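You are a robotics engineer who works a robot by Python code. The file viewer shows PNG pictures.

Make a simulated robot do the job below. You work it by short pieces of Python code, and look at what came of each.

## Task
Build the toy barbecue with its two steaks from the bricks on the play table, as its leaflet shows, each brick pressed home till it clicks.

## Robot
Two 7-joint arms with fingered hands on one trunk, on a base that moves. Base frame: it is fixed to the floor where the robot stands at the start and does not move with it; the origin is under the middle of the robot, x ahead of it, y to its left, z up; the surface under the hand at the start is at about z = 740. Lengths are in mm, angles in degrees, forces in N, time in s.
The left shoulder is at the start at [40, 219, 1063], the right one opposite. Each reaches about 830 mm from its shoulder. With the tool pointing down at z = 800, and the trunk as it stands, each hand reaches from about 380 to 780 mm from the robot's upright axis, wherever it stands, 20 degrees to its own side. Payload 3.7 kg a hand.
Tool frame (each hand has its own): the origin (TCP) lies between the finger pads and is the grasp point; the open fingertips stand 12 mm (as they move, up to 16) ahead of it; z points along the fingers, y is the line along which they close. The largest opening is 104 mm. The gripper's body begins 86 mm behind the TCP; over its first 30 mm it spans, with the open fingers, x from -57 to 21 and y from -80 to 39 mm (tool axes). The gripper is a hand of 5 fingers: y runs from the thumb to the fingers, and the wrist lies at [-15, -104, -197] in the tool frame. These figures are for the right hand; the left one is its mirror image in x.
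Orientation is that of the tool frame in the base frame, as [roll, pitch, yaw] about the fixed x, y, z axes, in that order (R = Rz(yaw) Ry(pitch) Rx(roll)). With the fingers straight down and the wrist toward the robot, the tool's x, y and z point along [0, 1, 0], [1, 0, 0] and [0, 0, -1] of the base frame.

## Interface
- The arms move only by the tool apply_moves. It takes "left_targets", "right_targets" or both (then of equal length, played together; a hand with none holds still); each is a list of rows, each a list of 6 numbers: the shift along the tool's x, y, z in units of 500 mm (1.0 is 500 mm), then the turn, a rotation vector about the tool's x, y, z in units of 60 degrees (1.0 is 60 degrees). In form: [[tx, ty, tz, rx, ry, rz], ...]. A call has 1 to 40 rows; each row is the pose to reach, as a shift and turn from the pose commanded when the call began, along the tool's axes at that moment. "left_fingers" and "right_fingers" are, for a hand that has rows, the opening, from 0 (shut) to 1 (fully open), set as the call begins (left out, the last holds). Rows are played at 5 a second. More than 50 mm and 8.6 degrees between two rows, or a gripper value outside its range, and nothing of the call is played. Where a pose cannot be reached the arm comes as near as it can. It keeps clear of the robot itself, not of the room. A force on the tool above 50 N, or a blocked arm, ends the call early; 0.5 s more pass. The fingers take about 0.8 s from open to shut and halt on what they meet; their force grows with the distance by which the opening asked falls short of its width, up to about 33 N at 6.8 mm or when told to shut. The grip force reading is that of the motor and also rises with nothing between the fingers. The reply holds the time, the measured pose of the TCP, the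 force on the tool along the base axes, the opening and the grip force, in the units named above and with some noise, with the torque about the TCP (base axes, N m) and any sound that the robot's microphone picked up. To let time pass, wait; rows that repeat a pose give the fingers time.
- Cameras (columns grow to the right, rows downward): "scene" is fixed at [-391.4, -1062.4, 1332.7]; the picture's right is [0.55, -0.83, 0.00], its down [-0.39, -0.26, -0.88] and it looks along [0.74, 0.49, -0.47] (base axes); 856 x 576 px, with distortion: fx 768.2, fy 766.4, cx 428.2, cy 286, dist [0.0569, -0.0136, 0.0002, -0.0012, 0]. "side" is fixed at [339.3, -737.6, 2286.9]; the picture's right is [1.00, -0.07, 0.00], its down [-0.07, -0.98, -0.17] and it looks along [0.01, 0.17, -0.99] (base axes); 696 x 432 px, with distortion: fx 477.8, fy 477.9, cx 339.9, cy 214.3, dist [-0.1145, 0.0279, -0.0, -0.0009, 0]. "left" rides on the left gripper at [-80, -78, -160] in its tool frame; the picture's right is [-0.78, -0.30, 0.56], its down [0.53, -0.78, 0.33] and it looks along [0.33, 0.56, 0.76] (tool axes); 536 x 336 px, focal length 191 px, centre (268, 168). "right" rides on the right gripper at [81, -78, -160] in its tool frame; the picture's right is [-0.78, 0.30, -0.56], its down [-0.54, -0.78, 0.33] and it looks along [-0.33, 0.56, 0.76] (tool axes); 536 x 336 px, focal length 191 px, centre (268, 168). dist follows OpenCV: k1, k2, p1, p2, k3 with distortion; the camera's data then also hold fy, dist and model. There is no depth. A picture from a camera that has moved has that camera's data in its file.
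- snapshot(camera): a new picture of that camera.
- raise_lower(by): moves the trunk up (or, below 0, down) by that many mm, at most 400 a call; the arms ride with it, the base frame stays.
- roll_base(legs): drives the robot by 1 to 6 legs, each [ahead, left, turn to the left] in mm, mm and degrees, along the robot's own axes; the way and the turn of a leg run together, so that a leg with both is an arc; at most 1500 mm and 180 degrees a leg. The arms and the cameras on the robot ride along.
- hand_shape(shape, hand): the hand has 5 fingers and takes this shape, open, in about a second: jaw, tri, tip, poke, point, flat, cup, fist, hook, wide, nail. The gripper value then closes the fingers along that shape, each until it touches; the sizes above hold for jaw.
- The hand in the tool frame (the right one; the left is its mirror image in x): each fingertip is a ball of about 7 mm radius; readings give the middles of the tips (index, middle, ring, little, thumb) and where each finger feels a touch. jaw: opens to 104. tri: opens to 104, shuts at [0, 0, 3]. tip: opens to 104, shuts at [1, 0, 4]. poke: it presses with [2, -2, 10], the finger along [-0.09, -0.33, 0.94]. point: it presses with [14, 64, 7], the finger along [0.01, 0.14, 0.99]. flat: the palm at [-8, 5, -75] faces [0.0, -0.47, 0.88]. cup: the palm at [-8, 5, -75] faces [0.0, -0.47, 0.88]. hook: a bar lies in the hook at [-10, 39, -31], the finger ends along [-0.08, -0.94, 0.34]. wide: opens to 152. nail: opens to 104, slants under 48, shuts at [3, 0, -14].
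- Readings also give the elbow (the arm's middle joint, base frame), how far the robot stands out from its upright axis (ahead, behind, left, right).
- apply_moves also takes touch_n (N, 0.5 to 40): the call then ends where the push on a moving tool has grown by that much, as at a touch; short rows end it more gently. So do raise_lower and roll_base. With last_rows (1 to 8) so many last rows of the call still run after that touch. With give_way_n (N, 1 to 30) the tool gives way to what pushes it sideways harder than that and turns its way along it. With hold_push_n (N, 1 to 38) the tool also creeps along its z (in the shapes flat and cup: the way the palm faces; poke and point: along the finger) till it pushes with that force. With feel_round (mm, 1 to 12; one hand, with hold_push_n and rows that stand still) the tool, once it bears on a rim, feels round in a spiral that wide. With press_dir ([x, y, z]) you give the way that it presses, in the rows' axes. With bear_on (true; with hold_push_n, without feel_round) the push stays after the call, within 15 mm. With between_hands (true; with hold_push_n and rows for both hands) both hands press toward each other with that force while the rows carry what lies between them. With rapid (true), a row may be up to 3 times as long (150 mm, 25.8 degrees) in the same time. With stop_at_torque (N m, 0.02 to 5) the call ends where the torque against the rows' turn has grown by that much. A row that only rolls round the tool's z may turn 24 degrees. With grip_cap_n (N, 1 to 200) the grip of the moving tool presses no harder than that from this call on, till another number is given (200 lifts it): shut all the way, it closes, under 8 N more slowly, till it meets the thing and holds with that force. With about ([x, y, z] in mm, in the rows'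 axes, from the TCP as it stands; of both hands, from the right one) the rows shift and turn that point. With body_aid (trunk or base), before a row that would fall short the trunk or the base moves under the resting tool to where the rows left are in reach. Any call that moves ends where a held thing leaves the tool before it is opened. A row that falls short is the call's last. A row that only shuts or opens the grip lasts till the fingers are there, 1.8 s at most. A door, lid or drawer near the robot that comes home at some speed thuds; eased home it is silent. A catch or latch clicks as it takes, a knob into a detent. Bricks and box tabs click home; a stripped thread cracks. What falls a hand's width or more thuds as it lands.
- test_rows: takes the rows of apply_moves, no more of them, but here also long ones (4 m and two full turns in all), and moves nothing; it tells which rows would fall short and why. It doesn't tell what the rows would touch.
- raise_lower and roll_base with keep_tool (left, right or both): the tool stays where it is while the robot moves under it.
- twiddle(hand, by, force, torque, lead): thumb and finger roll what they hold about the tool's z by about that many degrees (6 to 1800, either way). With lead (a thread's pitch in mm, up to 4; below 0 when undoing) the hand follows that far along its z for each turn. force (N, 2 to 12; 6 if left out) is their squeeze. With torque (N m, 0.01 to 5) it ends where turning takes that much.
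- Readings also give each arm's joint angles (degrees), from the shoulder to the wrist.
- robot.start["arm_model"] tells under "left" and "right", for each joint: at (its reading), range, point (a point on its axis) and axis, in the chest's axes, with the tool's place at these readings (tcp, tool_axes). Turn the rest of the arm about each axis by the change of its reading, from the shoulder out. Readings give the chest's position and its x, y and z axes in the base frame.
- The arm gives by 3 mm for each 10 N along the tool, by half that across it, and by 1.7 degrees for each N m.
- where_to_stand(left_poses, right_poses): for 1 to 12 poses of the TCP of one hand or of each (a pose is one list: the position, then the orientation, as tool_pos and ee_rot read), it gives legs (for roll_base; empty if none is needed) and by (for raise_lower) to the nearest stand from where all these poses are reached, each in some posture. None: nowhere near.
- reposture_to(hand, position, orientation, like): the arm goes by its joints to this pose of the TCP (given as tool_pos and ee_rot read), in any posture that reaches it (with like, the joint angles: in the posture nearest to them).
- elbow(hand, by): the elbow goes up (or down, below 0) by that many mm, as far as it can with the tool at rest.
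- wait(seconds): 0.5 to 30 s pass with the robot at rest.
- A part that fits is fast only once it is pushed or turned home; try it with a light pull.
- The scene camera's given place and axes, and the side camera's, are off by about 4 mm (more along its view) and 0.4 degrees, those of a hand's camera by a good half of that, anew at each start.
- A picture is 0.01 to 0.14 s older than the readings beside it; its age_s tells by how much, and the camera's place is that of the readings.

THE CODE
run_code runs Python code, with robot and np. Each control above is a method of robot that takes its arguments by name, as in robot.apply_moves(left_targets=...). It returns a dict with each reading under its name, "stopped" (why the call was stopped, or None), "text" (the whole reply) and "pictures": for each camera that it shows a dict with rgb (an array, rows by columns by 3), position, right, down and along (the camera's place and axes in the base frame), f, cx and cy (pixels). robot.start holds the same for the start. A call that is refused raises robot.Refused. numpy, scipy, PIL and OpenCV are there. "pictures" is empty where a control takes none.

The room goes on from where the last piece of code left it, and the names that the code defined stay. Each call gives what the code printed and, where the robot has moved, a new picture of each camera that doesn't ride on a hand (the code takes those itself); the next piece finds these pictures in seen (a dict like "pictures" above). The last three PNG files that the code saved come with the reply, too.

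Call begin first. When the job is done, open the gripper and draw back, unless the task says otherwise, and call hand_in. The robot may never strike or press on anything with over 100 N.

Request:
begin()

```text
The code runs in /workdir/runs/start0.
time: 0.0
left_tool_pos: [484.1, -92.1, 1049.4]
left_ee_rot: [-179.9, -0.1, 90.1]
left_ft_force: [0.0, 0.5, -0.3]
left_wrist_torque: [-0.02, -0.02, -0.02]
left_grip_width: 103.5
left_grasp_force: 0.0
left_shape: jaw
left_fingertips: [[-6.4, 56.9, 2.9], [11.7, 59.1, 3.9], [27.4, 59.5, -0.3], [42.6, 56.2, -19.1], [0.0, -59.4, 1.8]]
left_joint angles: [113.4, 1.7, -83.2, 82.6, -104.3, 94.4, -100.4]
left_elbow: [329.0, 210.0, 1192.5]
right_tool_pos: [382.1, -437.7, 965.9]
right_ee_rot: [180.0, -0.1, 89.9]
right_ft_force: [-0.8, 0.4, -0.2]
right_wrist_torque: [0.06, 0.0, 0.01]
right_grip_width: 104.0
right_grasp_force: 0.0
right_shape: jaw
right_fingertips: [[6.2, 58.2, 2.9], [-10.9, 60.0, 4.4], [-28.2, 59.1, 0.0], [-43.6, 57.2, -18.4], [0.1, -58.7, 2.1]]
right_joint angles: [35.1, 111.9, -28.3, 118.5, 97.4, -53.9, 20.8]
right_elbow: [-10.9, -519.2, 1161.9]
trunk travel left (down, up): [-300.0, 171.0]
robot x, y, heading: [-5.0, 4.6, -0.1]
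stands out: [559.0, 399.0, 274.0, 590.0]
chest position: [1.2, -2.6, 1063.1]
chest axes: [[1.0, 0.0, -0.0008], [0.0, 1.0, 0.0024], [0.0008, -0.0024, 1.0]]
at 0 s; pictures: scene, side
```

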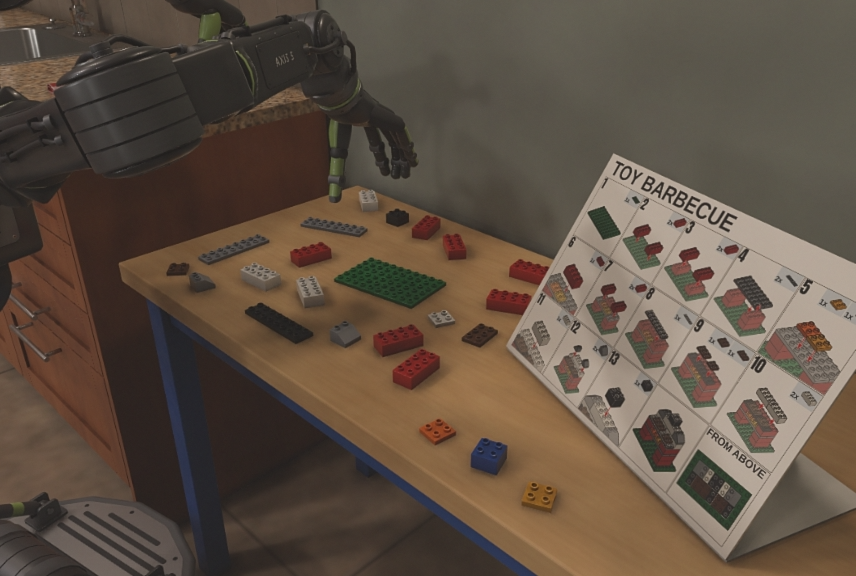

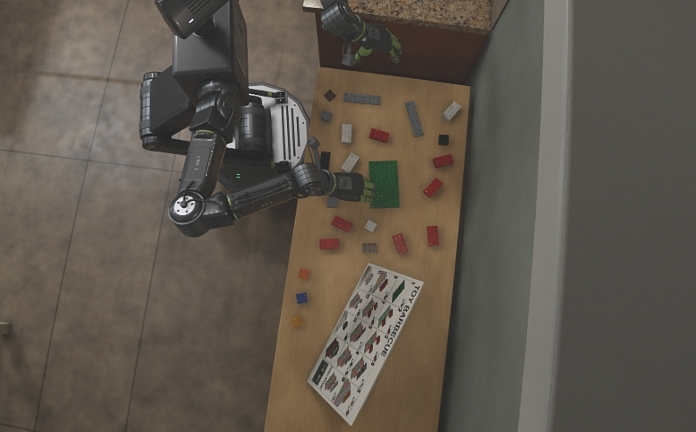

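```python
from PIL import Image
import cv2, os, time
print(robot.start.keys())
print(robot.start['arm_model'])
print(robot.start['text'])
for c in ['scene','left','right']:
    r=robot.snapshot(c)
    p=r['pictures'][c]
    print({k:v for k,v in p.items() if k!='rgb'})
    if c=='scene':
        Image.fromarray(p['rgb']).crop((490,140,856,570)).resize((366*4,430*4),Image.LANCZOS).save('leaf.png')
    else:
        Image.fromarray(p['rgb']).resize((536*2,336*2),Image.LANCZOS).save(c+'.png')
```

```text
dict_keys(['stopped', 'text', 'time', 'left_tool_pos', 'left_ee_rot', 'left_ft_force', 'left_wrist_torque', 'left_grip_width', 'left_grasp_force', 'left_shape', 'left_fingertips', 'left_joint angles', 'left_elbow', 'right_tool_pos', 'right_ee_rot', 'right_ft_force', 'right_wrist_torque', 'right_grip_width', 'right_grasp_force', 'right_shape', 'right_fingertips', 'right_joint angles', 'right_elbow', 'trunk travel left (down, up)', 'robot x, y, heading', 'stands out', 'chest position', 'chest axes', 'pictures', 'arm_model'])
{'left': {'at': [113.39, 1.7, -83.19, 82.55, -104.34, 94.39, -100.41], 'range': [[-66.0, 170.0], [-23.0, 147.0], [-147.0, 147.0], [2.0, 144.0], [-164.0, 164.0], [-115.0, 115.0], [-172.0, 172.0]], 'point': [[39.2, 153.2, 0.3], [39.2, 221.7, 0.1], [126.4, 224.6, 37.9], [329.7, 211.6, 128.6], [357.2, 122.9, 152.4], [376.8, -72.2, 187.0], [410.0, -72.3, 143.1]], 'axis': [[0.0, -1.0, 0.0024], [-0.3977, 0.0022, 0.9175], [-0.9171, -0.0306, -0.3975], [0.3982, -0.1207, -0.9093], [-0.0989, 0.9799, -0.1734], [0.785, 0.1839, 0.5916], [-0.6023, 0.0024, 0.7983]], 'slides': [False, False, False, False, False, False, False], 'tcp': [481.4, -87.8, -10.2], 'tool_axes': [[-0.0012, 1.0, -0.0039], [1.0, 0.0012, 0.0005], [0.0006, -0.0039, -1.0]]}, 'right': {'at': [35.14, 111.92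, -28.25, 118.47, 97.41, -53.94, 20.77], 'range': [[-66.0, 170.0], [-23.0, 147.0], [-147.0, 147.0], [2.0, 144.0], [-164.0, 164.0], [-115.0, 115.0], [-172.0, 172.0]], 'point': [[39.2, -148.1, 1.0], [39.2, -216.6, 1.1], [18.7, -304.8, 30.4], [-9.6, -514.1, 101.6], [85.6, -505.2, 107.0], [276.3, -448.1, 103.9], [309.5, -448.3, 60.0]], 'axis': [[0.0, -1.0, 0.0024], [-0.8173, -0.0014, -0.5762], [-0.2151, -0.927, 0.3073], [-0.084, 0.3311, 0.9399], [0.9578, 0.2869, -0.0155], [0.2833, -0.9341, 0.2171], [0.6025, -0.0028, -0.7981]], 'slides': [False, False, False, False, False, False, False], 'tcp': [380.9, -433.8, -93.3], 'tool_axes': [[-0.0003, 1.0, -0.0037], [1.0, 0.0003, 0.0009], [0.0009, -0.0037, -1.0]]}}
time: 0.0
left_tool_pos: [484.1, -92.1, 1049.4]
left_ee_rot: [-179.9, -0.1, 90.1]
left_ft_force: [0.0, 0.5, -0.3]
left_wrist_torque: [-0.02, -0.02, -0.02]
left_grip_width: 103.5
left_grasp_force: 0.0
left_shape: jaw
left_fingertips: [[-6.4, 56.9, 2.9], [11.7, 59.1, 3.9], [27.4, 59.5, -0.3], [42.6, 56.2, -19.1], [0.0, -59.4, 1.8]]
left_joint angles: [113.4, 1.7, -83.2, 82.6, -104.3, 94.4, -100.4]
left_elbow: [329.0, 210.0, 1192.5]
right_tool_pos: [382.1, -437.7, 965.9]
right_ee_rot: [180.0, -0.1, 89.9]
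right_ft_force: [-0.8, 0.4, -0.2]
right_wrist_torque: [0.06, 0.0, 0.01]
right_grip_width: 104.0
right_grasp_force: 0.0
right_shape: jaw
right_fingertips: [[6.2, 58.2, 2.9], [-10.9, 60.0, 4.4], [-28.2, 59.1, 0.0], [-43.6, 57.2, -18.4], [0.1, -58.7, 2.1]]
right_joint angles: [35.1, 111.9, -28.3, 118.5, 97.4, -53.9, 20.8]
right_elbow: [-10.9, -519.2, 1161.9]
trunk travel left (down, up): [-300.0, 171.0]
robot x, y, heading: [-5.0, 4.6, -0.1]
stands out: [559.0, 399.0, 274.0, 590.0]
chest position: [1.2, -2.6, 1063.1]
chest axes: [[1.0, 0.0, -0.0008], [0.0, 1.0, 0.0024], [0.0008, -0.0024, 1.0]]
Traceback (most recent call last):
  File "code1", line 8, in <module>
    r=robot.snapshot(c)
TypeError: Robot.__getattr__.<locals>.call() takes 0 positional arguments but 1 was given
at 0 s; pictures: none, as the robot has not moved
```

```python
for c in ['scene','left','right']:
    r=robot.snapshot(camera=c)
    p=r['pictures'][c]
    print({k:v for k,v in p.items() if k!='rgb'})
    if c=='scene':
        Image.fromarray(p['rgb']).crop((490,140,856,570)).resize((366*4,430*4),Image.LANCZOS).save('leaf.png')
    else:
        Image.fromarray(p['rgb']).resize((536*2,336*2),Image.LANCZOS).save(c+'.png')
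print(r['text'])
```

```text
{'position': array([ -391.4, -1062.4,  1332.7]), 'right': array([ 0.5519, -0.8339,  0.    ]), 'down': array([-0.3932, -0.2603, -0.8819]), 'along': array([ 0.7354,  0.4867, -0.4715]), 'f': 768.2, 'cx': 428.2, 'cy': 286.0, 'fy': 766.4, 'dist': array([ 0.0569, -0.0136,  0.0002, -0.0012,  0.    ]), 'model': 'radial', 'age_s': 0.063}
{'position': array([ 403.9, -173.3, 1208.8]), 'right': array([-0.2963, -0.7759, -0.557 ]), 'down': array([-0.7775,  0.5347, -0.3311]), 'along': array([ 0.5547,  0.335 , -0.7616]), 'f': 191.4, 'cx': 268.0, 'cy': 168.0, 'age_s': 0.035}
{'position': array([ 305.4, -357.1, 1125.7]), 'right': array([ 0.2974, -0.777 ,  0.5549]), 'down': array([-0.7769, -0.5347, -0.3323]), 'along': array([ 0.5549, -0.3324, -0.7626]), 'f': 191.4, 'cx': 268.0, 'cy': 168.0, 'age_s': 0.034}
taken
at 0 s; pictures: leaf.png, left.png, right.png
```

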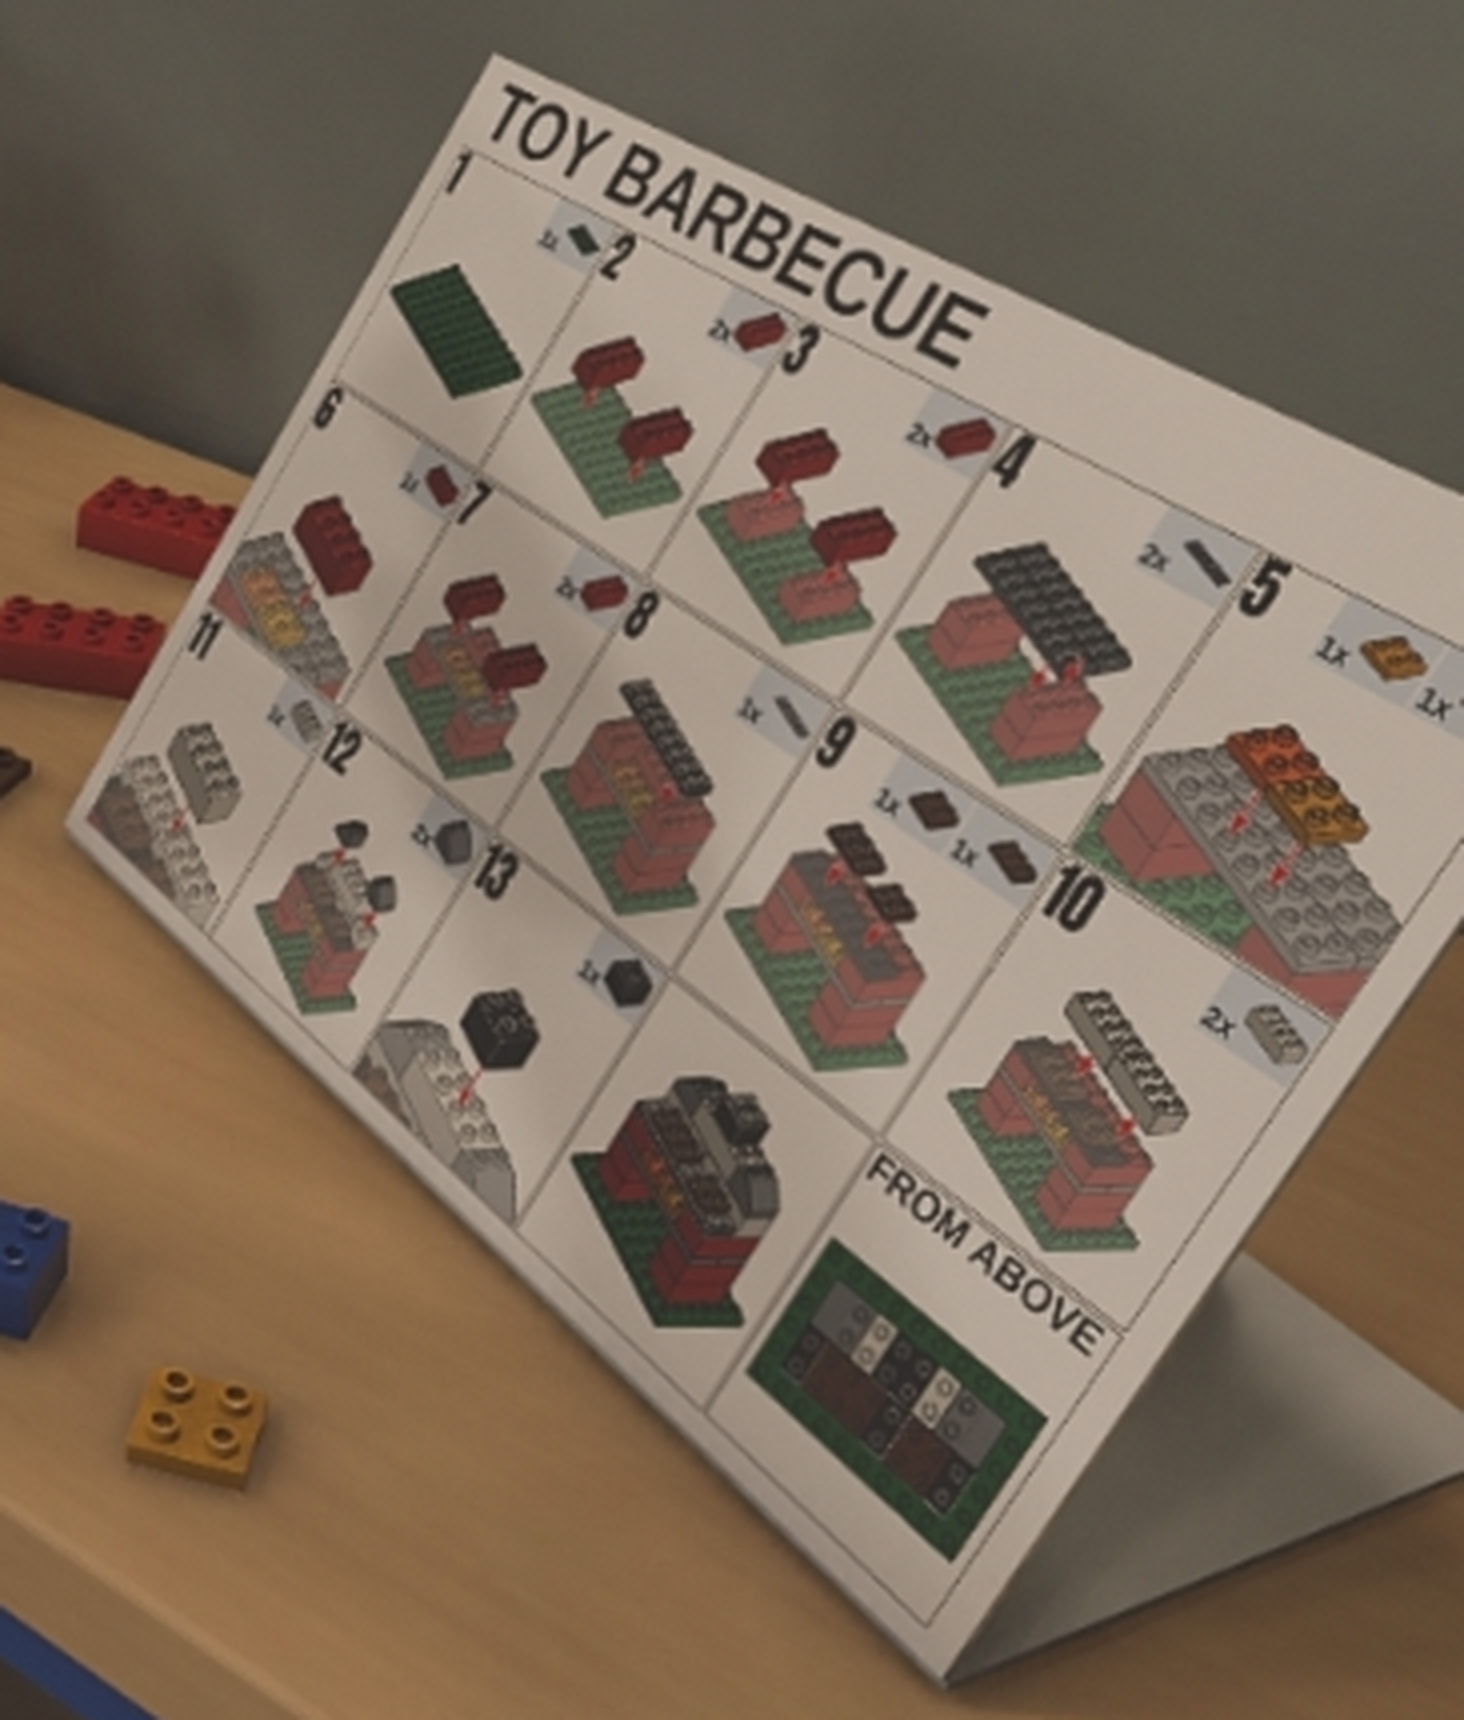

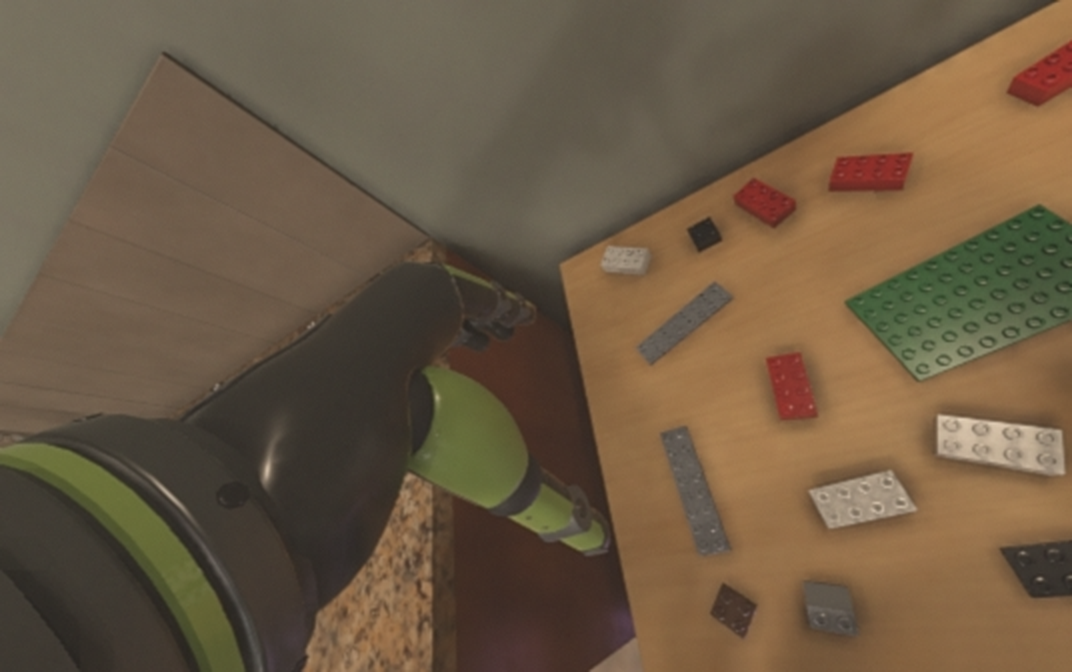

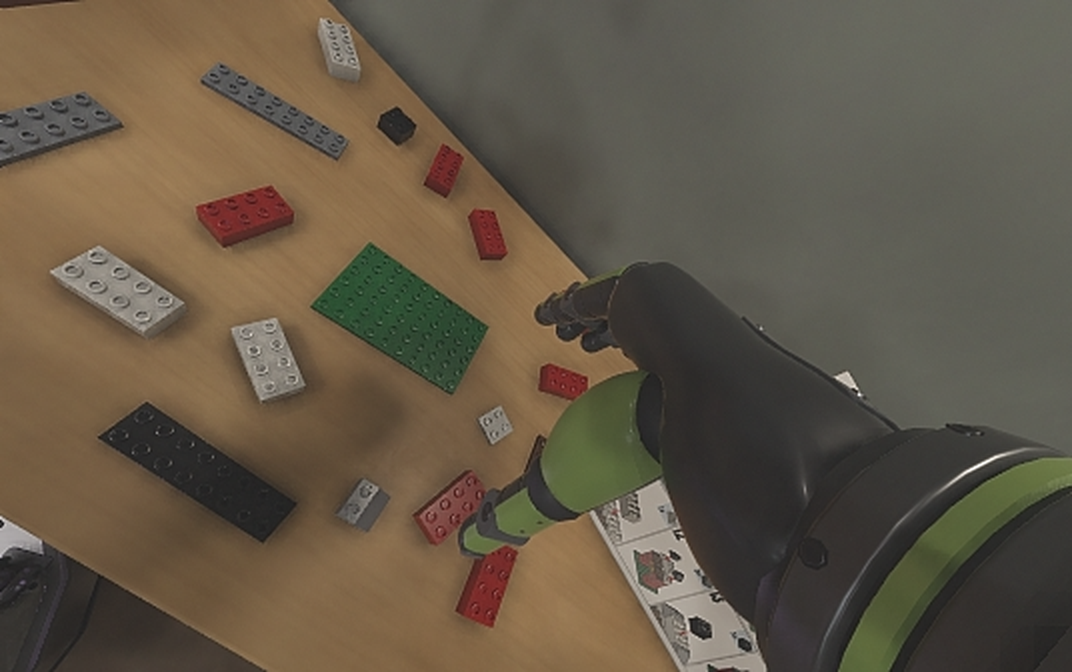

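```python
from scipy.spatial.transform import Rotation as Rot
def camR(p): return np.array([p['right'],p['down'],p['along']],float)
def proj(p,X):
    X=np.asarray(X,float); sh=X.shape[:-1]
    c=(X.reshape(-1,3)-np.array(p['position']))@camR(p).T
    x=c[:,0]/c[:,2]; y=c[:,1]/c[:,2]
    if p.get('dist') is not None:
        k1,k2,p1,p2,k3=p['dist']; r2=x*x+y*y
        rad=1+k1*r2+k2*r2**2+k3*r2**3
        x,y=x*rad+2*p1*x*y+p2*(r2+2*x*x), y*rad+p1*(r2+2*y*y)+2*p2*x*y
    u=p['f']*x+p['cx']; v=p.get('fy',p['f'])*y+p['cy']
    u[c[:,2]<=0]=-1e4
    return np.stack([u,v],-1).reshape(sh+(2,))
def ray(p,uv):
    K=np.array([[p['f'],0,p['cx']],[0,p.get('fy',p['f']),p['cy']],[0,0,1]])
    d=p.get('dist'); d=np.zeros(5) if d is None else np.array(d)
    n=cv2.undistortPoints(np.array(uv,float).reshape(-1,1,2),K,d).reshape(-1,2)
    r=np.c_[n,np.ones(len(n))]@camR(p)
    return r/np.linalg.norm(r,axis=1,keepdims=True)
def onz(p,uv,z):
    r=ray(p,uv); o=np.array(p['position'])
    return o+r*((z-o[2])/r[:,2])[:,None]
def tri(ps,uvs):
    A=np.zeros((3,3));b=np.zeros(3)
    for p,uv in zip(ps,uvs):
        r=ray(p,uv)[0];M=np.eye(3)-np.outer(r,r);A+=M;b+=M@np.array(p['position'])
    X=np.linalg.solve(A,b)
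    return X,[np.round(proj(p,X)-uv,1) for p,uv in zip(ps,uvs)]
def ortho(p,x0,x1,y0,y1,z,s=2,grid=50):
    # picture: up = +x, left = +y
    xs=x1-(np.arange(int((x1-x0)*s))+.5)/s; ys=y1-(np.arange(int((y1-y0)*s))+.5)/s
    X,Y=np.meshgrid(xs,ys,indexing='ij')
    uv=proj(p,np.stack([X,Y,np.full_like(X,z)],-1)).astype(np.float32)
    im=cv2.remap(p['rgb'],uv[...,0],uv[...,1],cv2.INTER_CUBIC)
    if grid:
        for x in np.arange(np.ceil(x0/grid)*grid,x1,grid):
            r=int((x1-x)*s); cv2.line(im,(0,r),(10,r),(255,255,0),1); cv2.putText(im,'%d'%x,(12,r+4),0,.4,(255,255,0),1)
            for y in np.arange(np.ceil(y0/grid)*grid,y1,grid):
                cv2.drawMarker(im,(int((y1-y)*s),r),(0,255,255),cv2.MARKER_CROSS,5,1)
        for y in np.arange(np.ceil(y0/grid)*grid,y1,grid):
            c=int((y1-y)*s); cv2.line(im,(c,0),(c,10),(255,255,0),1); cv2.putText(im,'%d'%y,(c-15,22),0,.4,(255,255,0),1)
    return im
def save(im,n,s=1):
    im=Image.fromarray(np.ascontiguousarray(im))
    if s!=1: im=im.resize((int(im.width*s),int(im.height*s)),Image.LANCZOS)
    im.save(n+'.png')
def snap(c): return robot.snapshot(camera=c)['pictures'][c]
P0={c:snap(c) for c in ['scene','side','left','right']}
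print(P0['side'].keys())
for a,b,c,d in [((335,278),(369,162),(848/2,301/2),(311/2,307/2)),((445,283),(399,207),None,(489/2,326/2))]:
    ps=[P0['scene'],P0['side'],P0['right']];uv=[a,b,d]
    if c: ps.append(P0['left']);uv.append(c)
    print(tri(ps,uv))
save(ortho(P0['scene'],200,800,-950,-50,745,1.5),'o1')
save(ortho(P0['side'],200,800,-1150,-50,745,1.3),'o2')
save(ortho(P0['right'],200,800,-950,-50,745,1.5),'o3')
```

```text
dict_keys(['position', 'right', 'down', 'along', 'f', 'cx', 'cy', 'fy', 'dist', 'model', 'age_s', 'rgb'])
(array([ 492.53506745, -299.91611424,  739.24554429]), [array([ 5.7, -5.4]), array([ 7., -2.]), array([10. , -9.5]), array([19.2, 27.4])])
(array([ 557.62153301, -464.62915881,  738.49913846]), [array([-1.5,  0.1]), array([ 0.8, -0.3]), array([0.6, 1. ])])
at 0 s; pictures: o1.png, o2.png, o3.png
```

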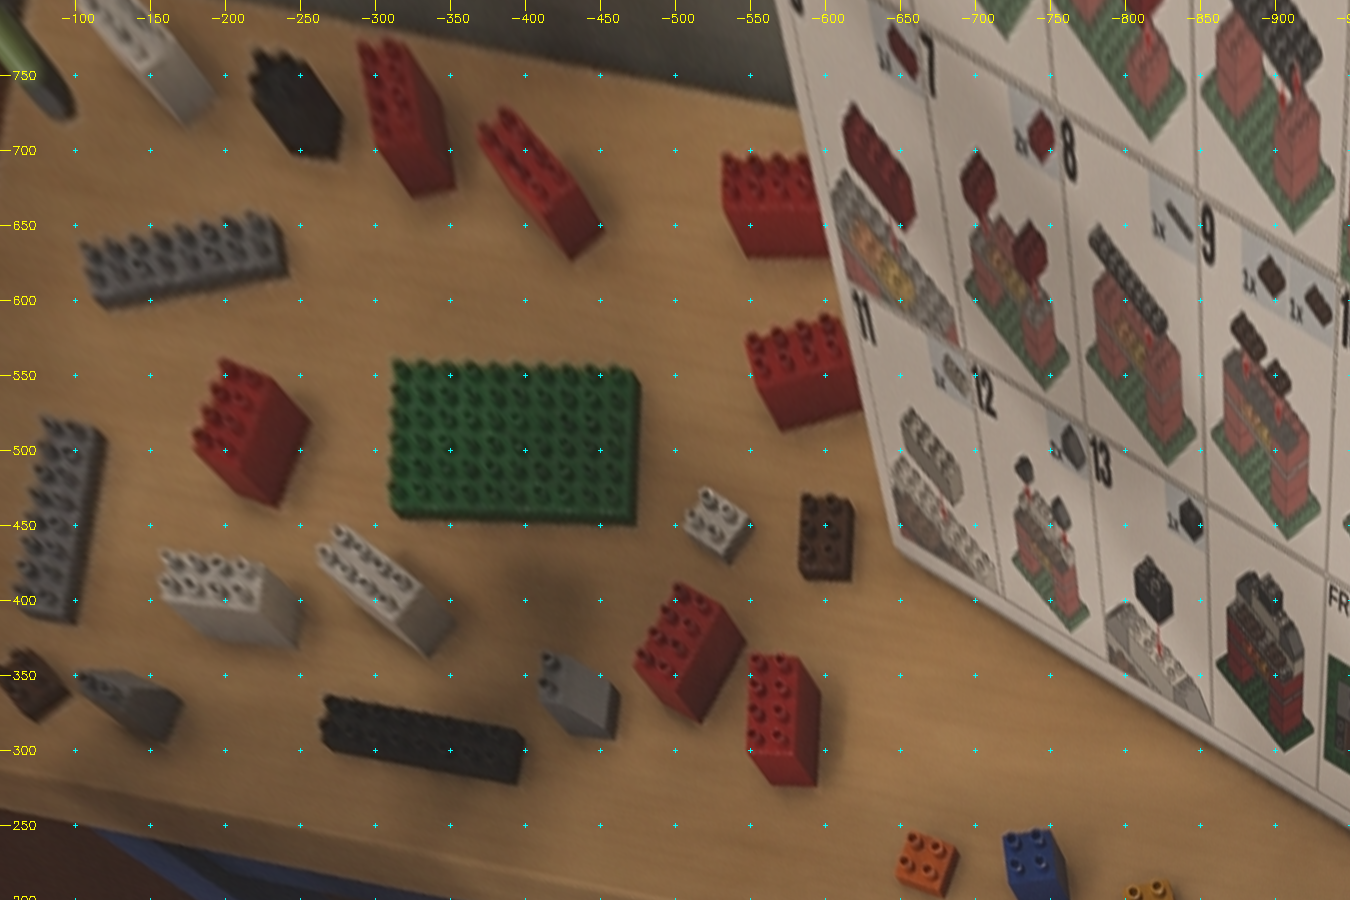

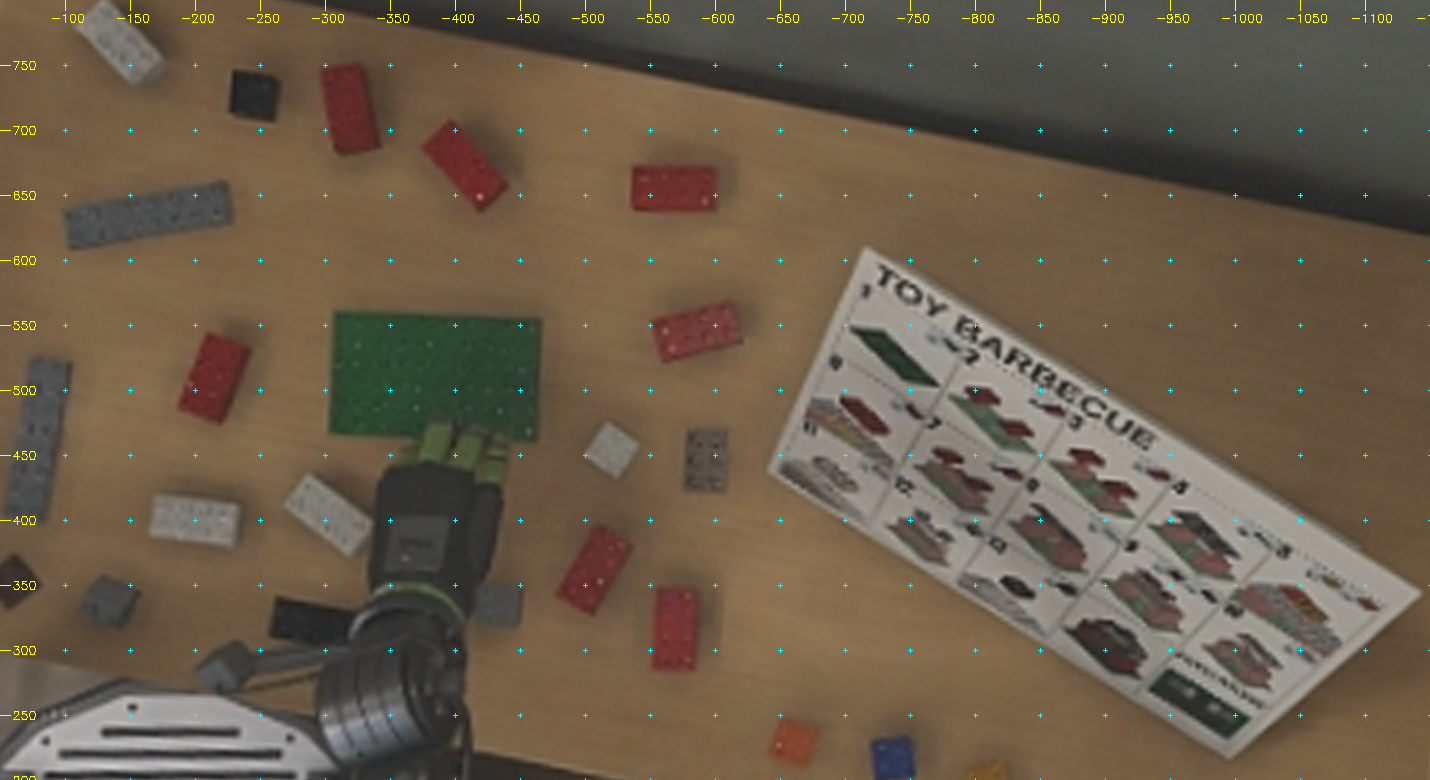

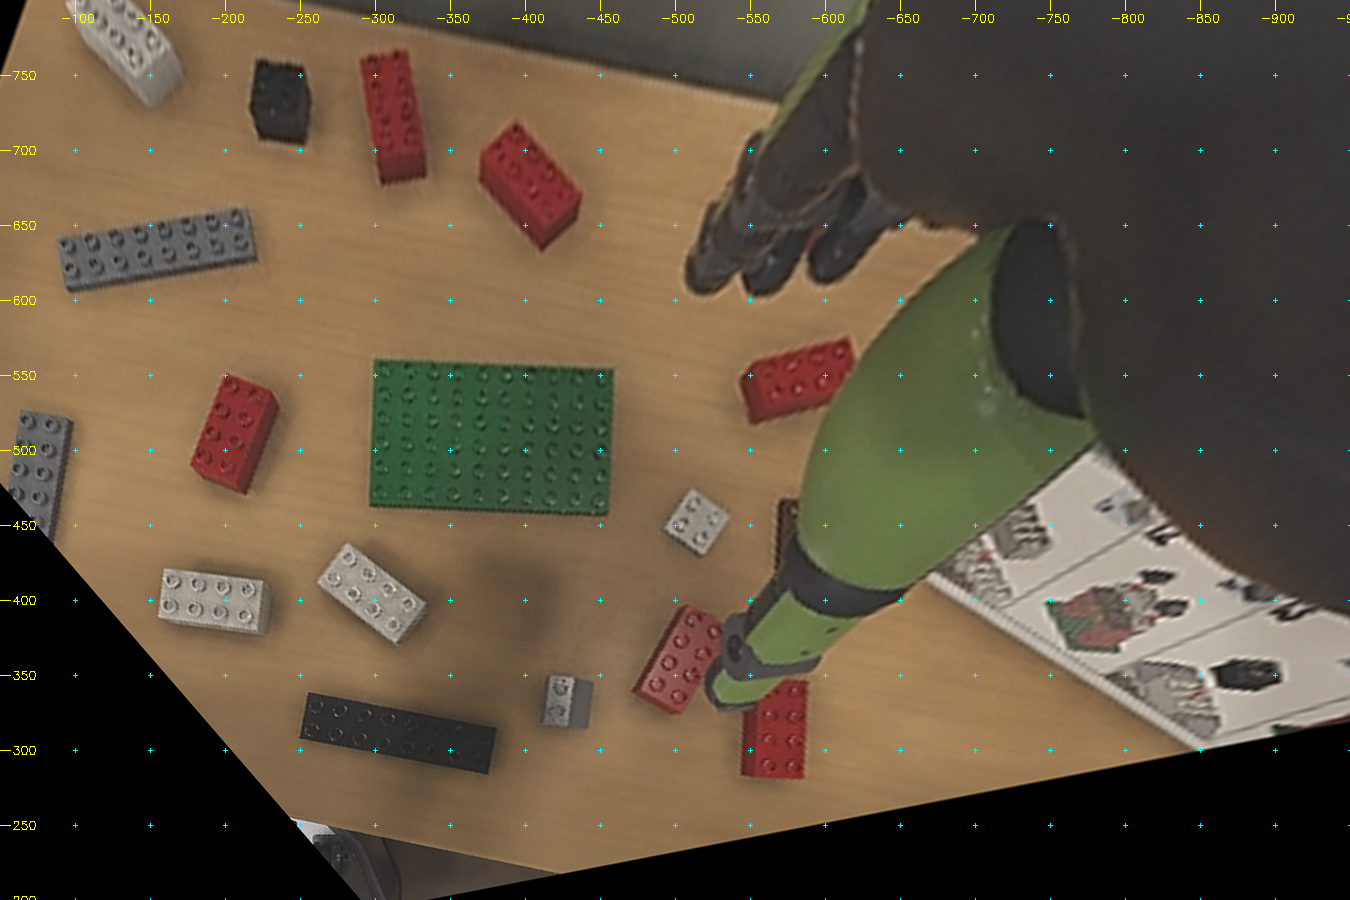

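```python
def sidepx(u,v): # from o2 ortho px
    return proj(P0['side'],np.array([800-v/1.3,-50-u/1.3,745.]))
L={}
for n,sc,sd in [('tl',(490+494/4,140+53/4),sidepx(864,246)),('bl',(490+66/4,140+826/4),sidepx(768,470)),('br',(490+946/4,140+1682/4),sidepx(1230,757))]:
    X,e=tri([P0['scene'],P0['side']],[np.array(sc)-.5,sd]);L[n]=X;print(n,X,e)
ex=L['br']-L['bl'];ey=L['bl']-L['tl'];print(np.linalg.norm(ex),np.linalg.norm(ey),ex@ey/np.linalg.norm(ex)/np.linalg.norm(ey))
LW,LH=np.linalg.norm(ex),np.linalg.norm(ey);lex=ex/LW;ley=ey/LH;ln=np.cross(ley,lex);print(lex,ley,ln)
def leaf(p,a0=0,a1=None,b0=0,b1=None,s=3.5,off=0):
    a1=a1 or LW;b1=b1 or LH
    B,A=np.meshgrid(np.arange(b0,b1,1/s),np.arange(a0,a1,1/s),indexing='ij')
    uv=proj(p,L['tl']+A[...,None]*lex+B[...,None]*ley+off*ln).astype(np.float32)
    return cv2.remap(p['rgb'],uv[...,0],uv[...,1],cv2.INTER_LANCZOS4)
def snapavg(c,n=5):
    ps=[snap(c) for i in range(n)];p=dict(ps[-1]);p['rgb']=np.round(np.mean([q['rgb'] for q in ps],0)).astype(np.uint8)
    for k in ['position','right','down','along']: p[k]=np.mean([q[k] for q in ps],0)
    return p
PS=snapavg('scene',6)
def bright(im,g=1.5): return np.clip(im.astype(float)*g,0,255).astype(np.uint8)
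save(bright(leaf(PS)),'leaf')
```

```text
tl [ 565.56257626 -720.56352337 1006.30009236] [array([-1.8, -0.1]), array([0.4, 0.7])]
bl [ 439.64459656 -642.52254068  741.44952421] [array([-1.6, -0.2]), array([0.3, 0.6])]
br [  218.25127806 -1001.04545554   740.70800188] [array([-4.8, -0.8]), array([0.4, 1.3])]
421.371845055645 303.46590589119506 0.0007375454421347879
[-0.5254108  -0.85084687 -0.00175978] [-0.41493287  0.25716557 -0.8727523 ] [-0.74303112  0.4578233   0.4881619 ]
at 0 s; pictures: leaf.png
```

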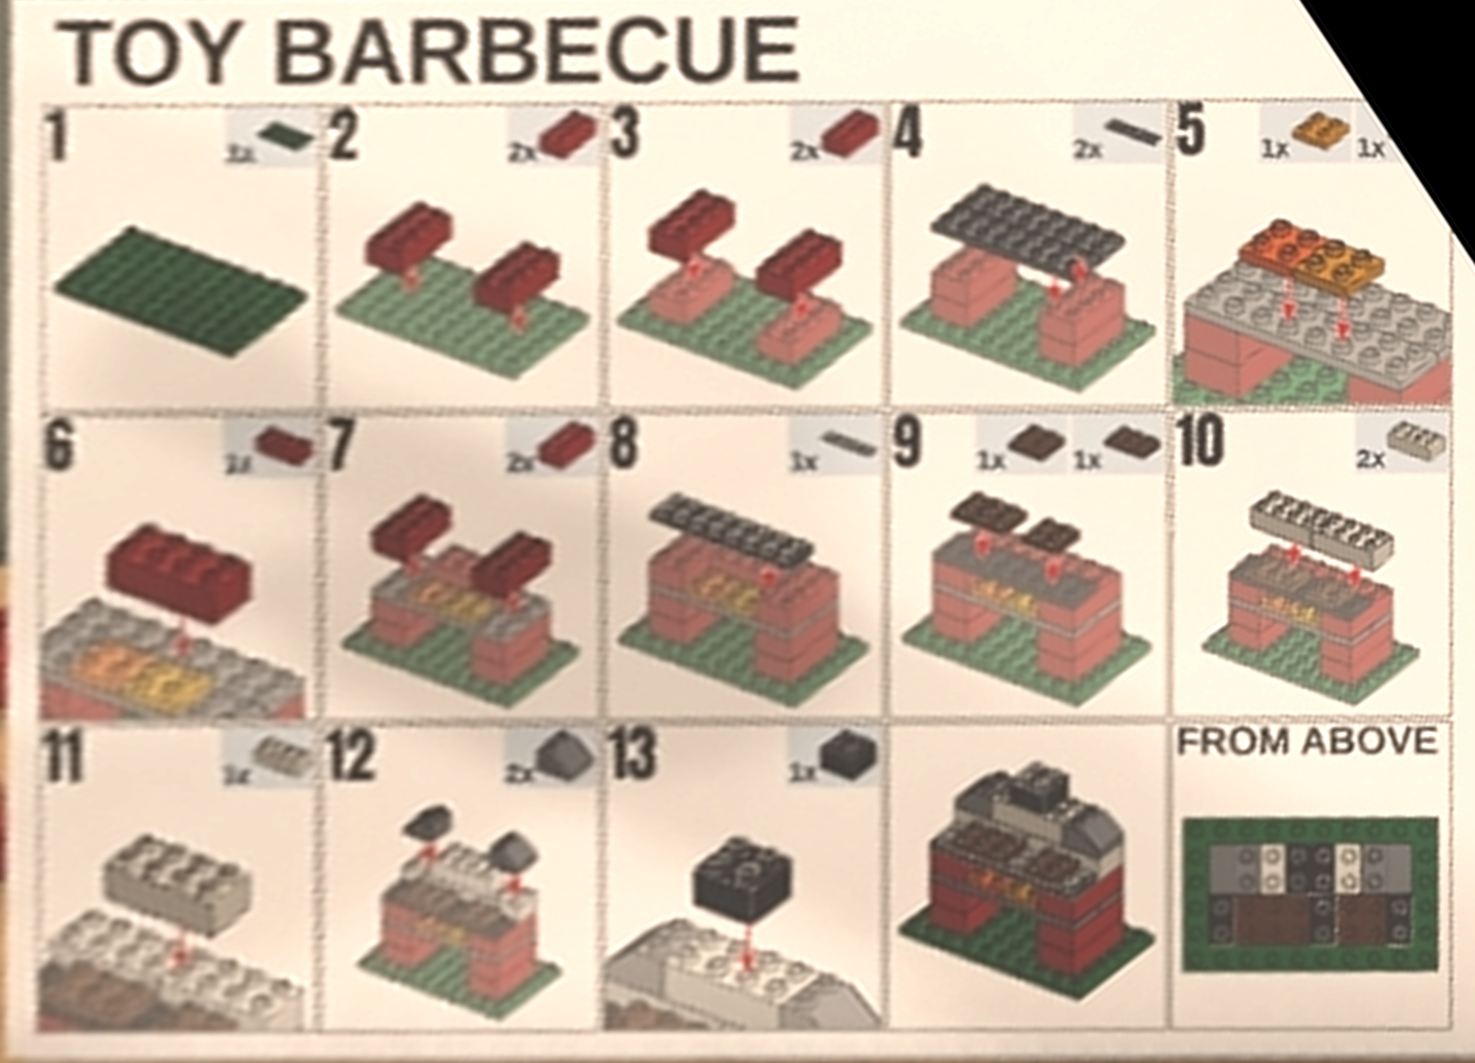

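```python
PS=snapavg('scene',12)
save(bright(leaf(PS,170,421,28,120,6),1.4),'l1')
save(bright(leaf(PS,170,421,115,300,6),1.4),'l2')
save(bright(leaf(PS,5,180,28,300,5.5),1.5),'l3')
rs=[robot.wait(seconds=0.5) for i in range(8)]
for r in rs: print(r['right_tool_pos'],r['right_ee_rot'],r['right_ft_force'],r['right_grip_width'],r['robot x, y, heading'])
print(rs[-1]['text'])
for i in range(4):
    p=snap('right');print(p['position'],p['along'])
```

```text
[382.1, -438.0, 965.4] [-179.9, -0.1, 89.9] [-0.6, 0.4, 0.3] 104.0 [-5.0, 4.6, -0.1]
[382.2, -437.9, 965.5] [-179.9, -0.1, 89.9] [0.3, 0.0, 0.1] 104.0 [-5.0, 4.6, -0.1]
[382.2, -437.9, 965.5] [-179.9, -0.1, 89.9] [0.8, 0.3, 0.2] 104.0 [-5.0, 4.6, -0.1]
[382.2, -437.9, 965.5] [-179.9, -0.1, 89.9] [-0.5, 0.5, -0.2] 104.0 [-5.0, 4.6, -0.1]
[382.2, -437.9, 965.6] [-179.9, -0.1, 89.9] [-0.1, 0.1, -0.7] 104.0 [-5.0, 4.6, -0.1]
[382.2, -437.9, 965.6] [-179.9, -0.1, 89.9] [-0.7, 0.0, 0.6] 104.0 [-5.0, 4.6, -0.1]
[382.2, -437.9, 965.6] [-179.9, -0.1, 89.9] [-0.2, -0.7, 0.5] 104.0 [-5.0, 4.6, -0.1]
[382.2, -437.9, 965.5] [-179.9, -0.1, 89.9] [-0.2, 0.3, 0.2] 104.0 [-5.0, 4.6, -0.1]
time: 4.1
left_tool_pos: [484.2, -91.8, 1049.4]
left_ee_rot: [-179.9, -0.1, 90.1]
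left_ft_force: [0.6, 0.1, -0.5]
left_mean force: [-0.09, 0.09, 0.14]
left_wrist_torque: [0.0, 0.01, 0.0]
left_grip_width: 103.5
left_grasp_force: 0.0
left_shape: jaw
left_fingertips: [[-6.4, 56.9, 2.9], [11.7, 59.1, 3.9], [27.4, 59.5, -0.3], [42.6, 56.2, -19.1], [0.0, -59.4, 1.8]]
left_joint angles: [113.4, 1.7, -83.2, 82.5, -104.3, 94.4, -100.5]
left_elbow: [330.5, 207.9, 1191.1]
right_tool_pos: [382.2, -437.9, 965.5]
right_ee_rot: [-179.9, -0.1, 89.9]
right_ft_force: [-0.2, 0.3, 0.2]
right_mean force: [0.09, -0.02, -0.03]
right_wrist_torque: [-0.02, 0.01, -0.01]
right_grip_width: 104.0
right_grasp_force: 0.0
right_shape: jaw
right_fingertips: [[6.2, 58.2, 2.9], [-10.9, 60.0, 4.4], [-28.2, 59.1, 0.0], [-43.6, 57.2, -18.4], [0.1, -58.7, 2.1]]
right_joint angles: [35.1, 111.9, -28.3, 118.4, 97.5, -53.9, 20.7]
right_elbow: [-7.0, -517.2, 1162.0]
trunk travel left (down, up): [-300.0, 171.0]
robot x, y, heading: [-5.0, 4.6, -0.1]
stands out: [559.0, 399.0, 274.0, 590.0]
chest position: [1.1, -2.6, 1063.1]
chest axes: [[1.0, 0.0, -0.0008], [0.0, 1.0, 0.0024], [0.0008, -0.0024, 1.0]]
[ 305.6 -357.5 1125.5] [ 0.5543 -0.3316 -0.7634]
[ 305.6 -357.5 1125.5] [ 0.5543 -0.3316 -0.7634]
[ 305.6 -357.5 1125.5] [ 0.5543 -0.3316 -0.7634]
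[ 305.6 -357.5 1125.5] [ 0.5543 -0.3316 -0.7634]
at 4 s; pictures: scene, side, l1.png, l2.png, l3.png
```

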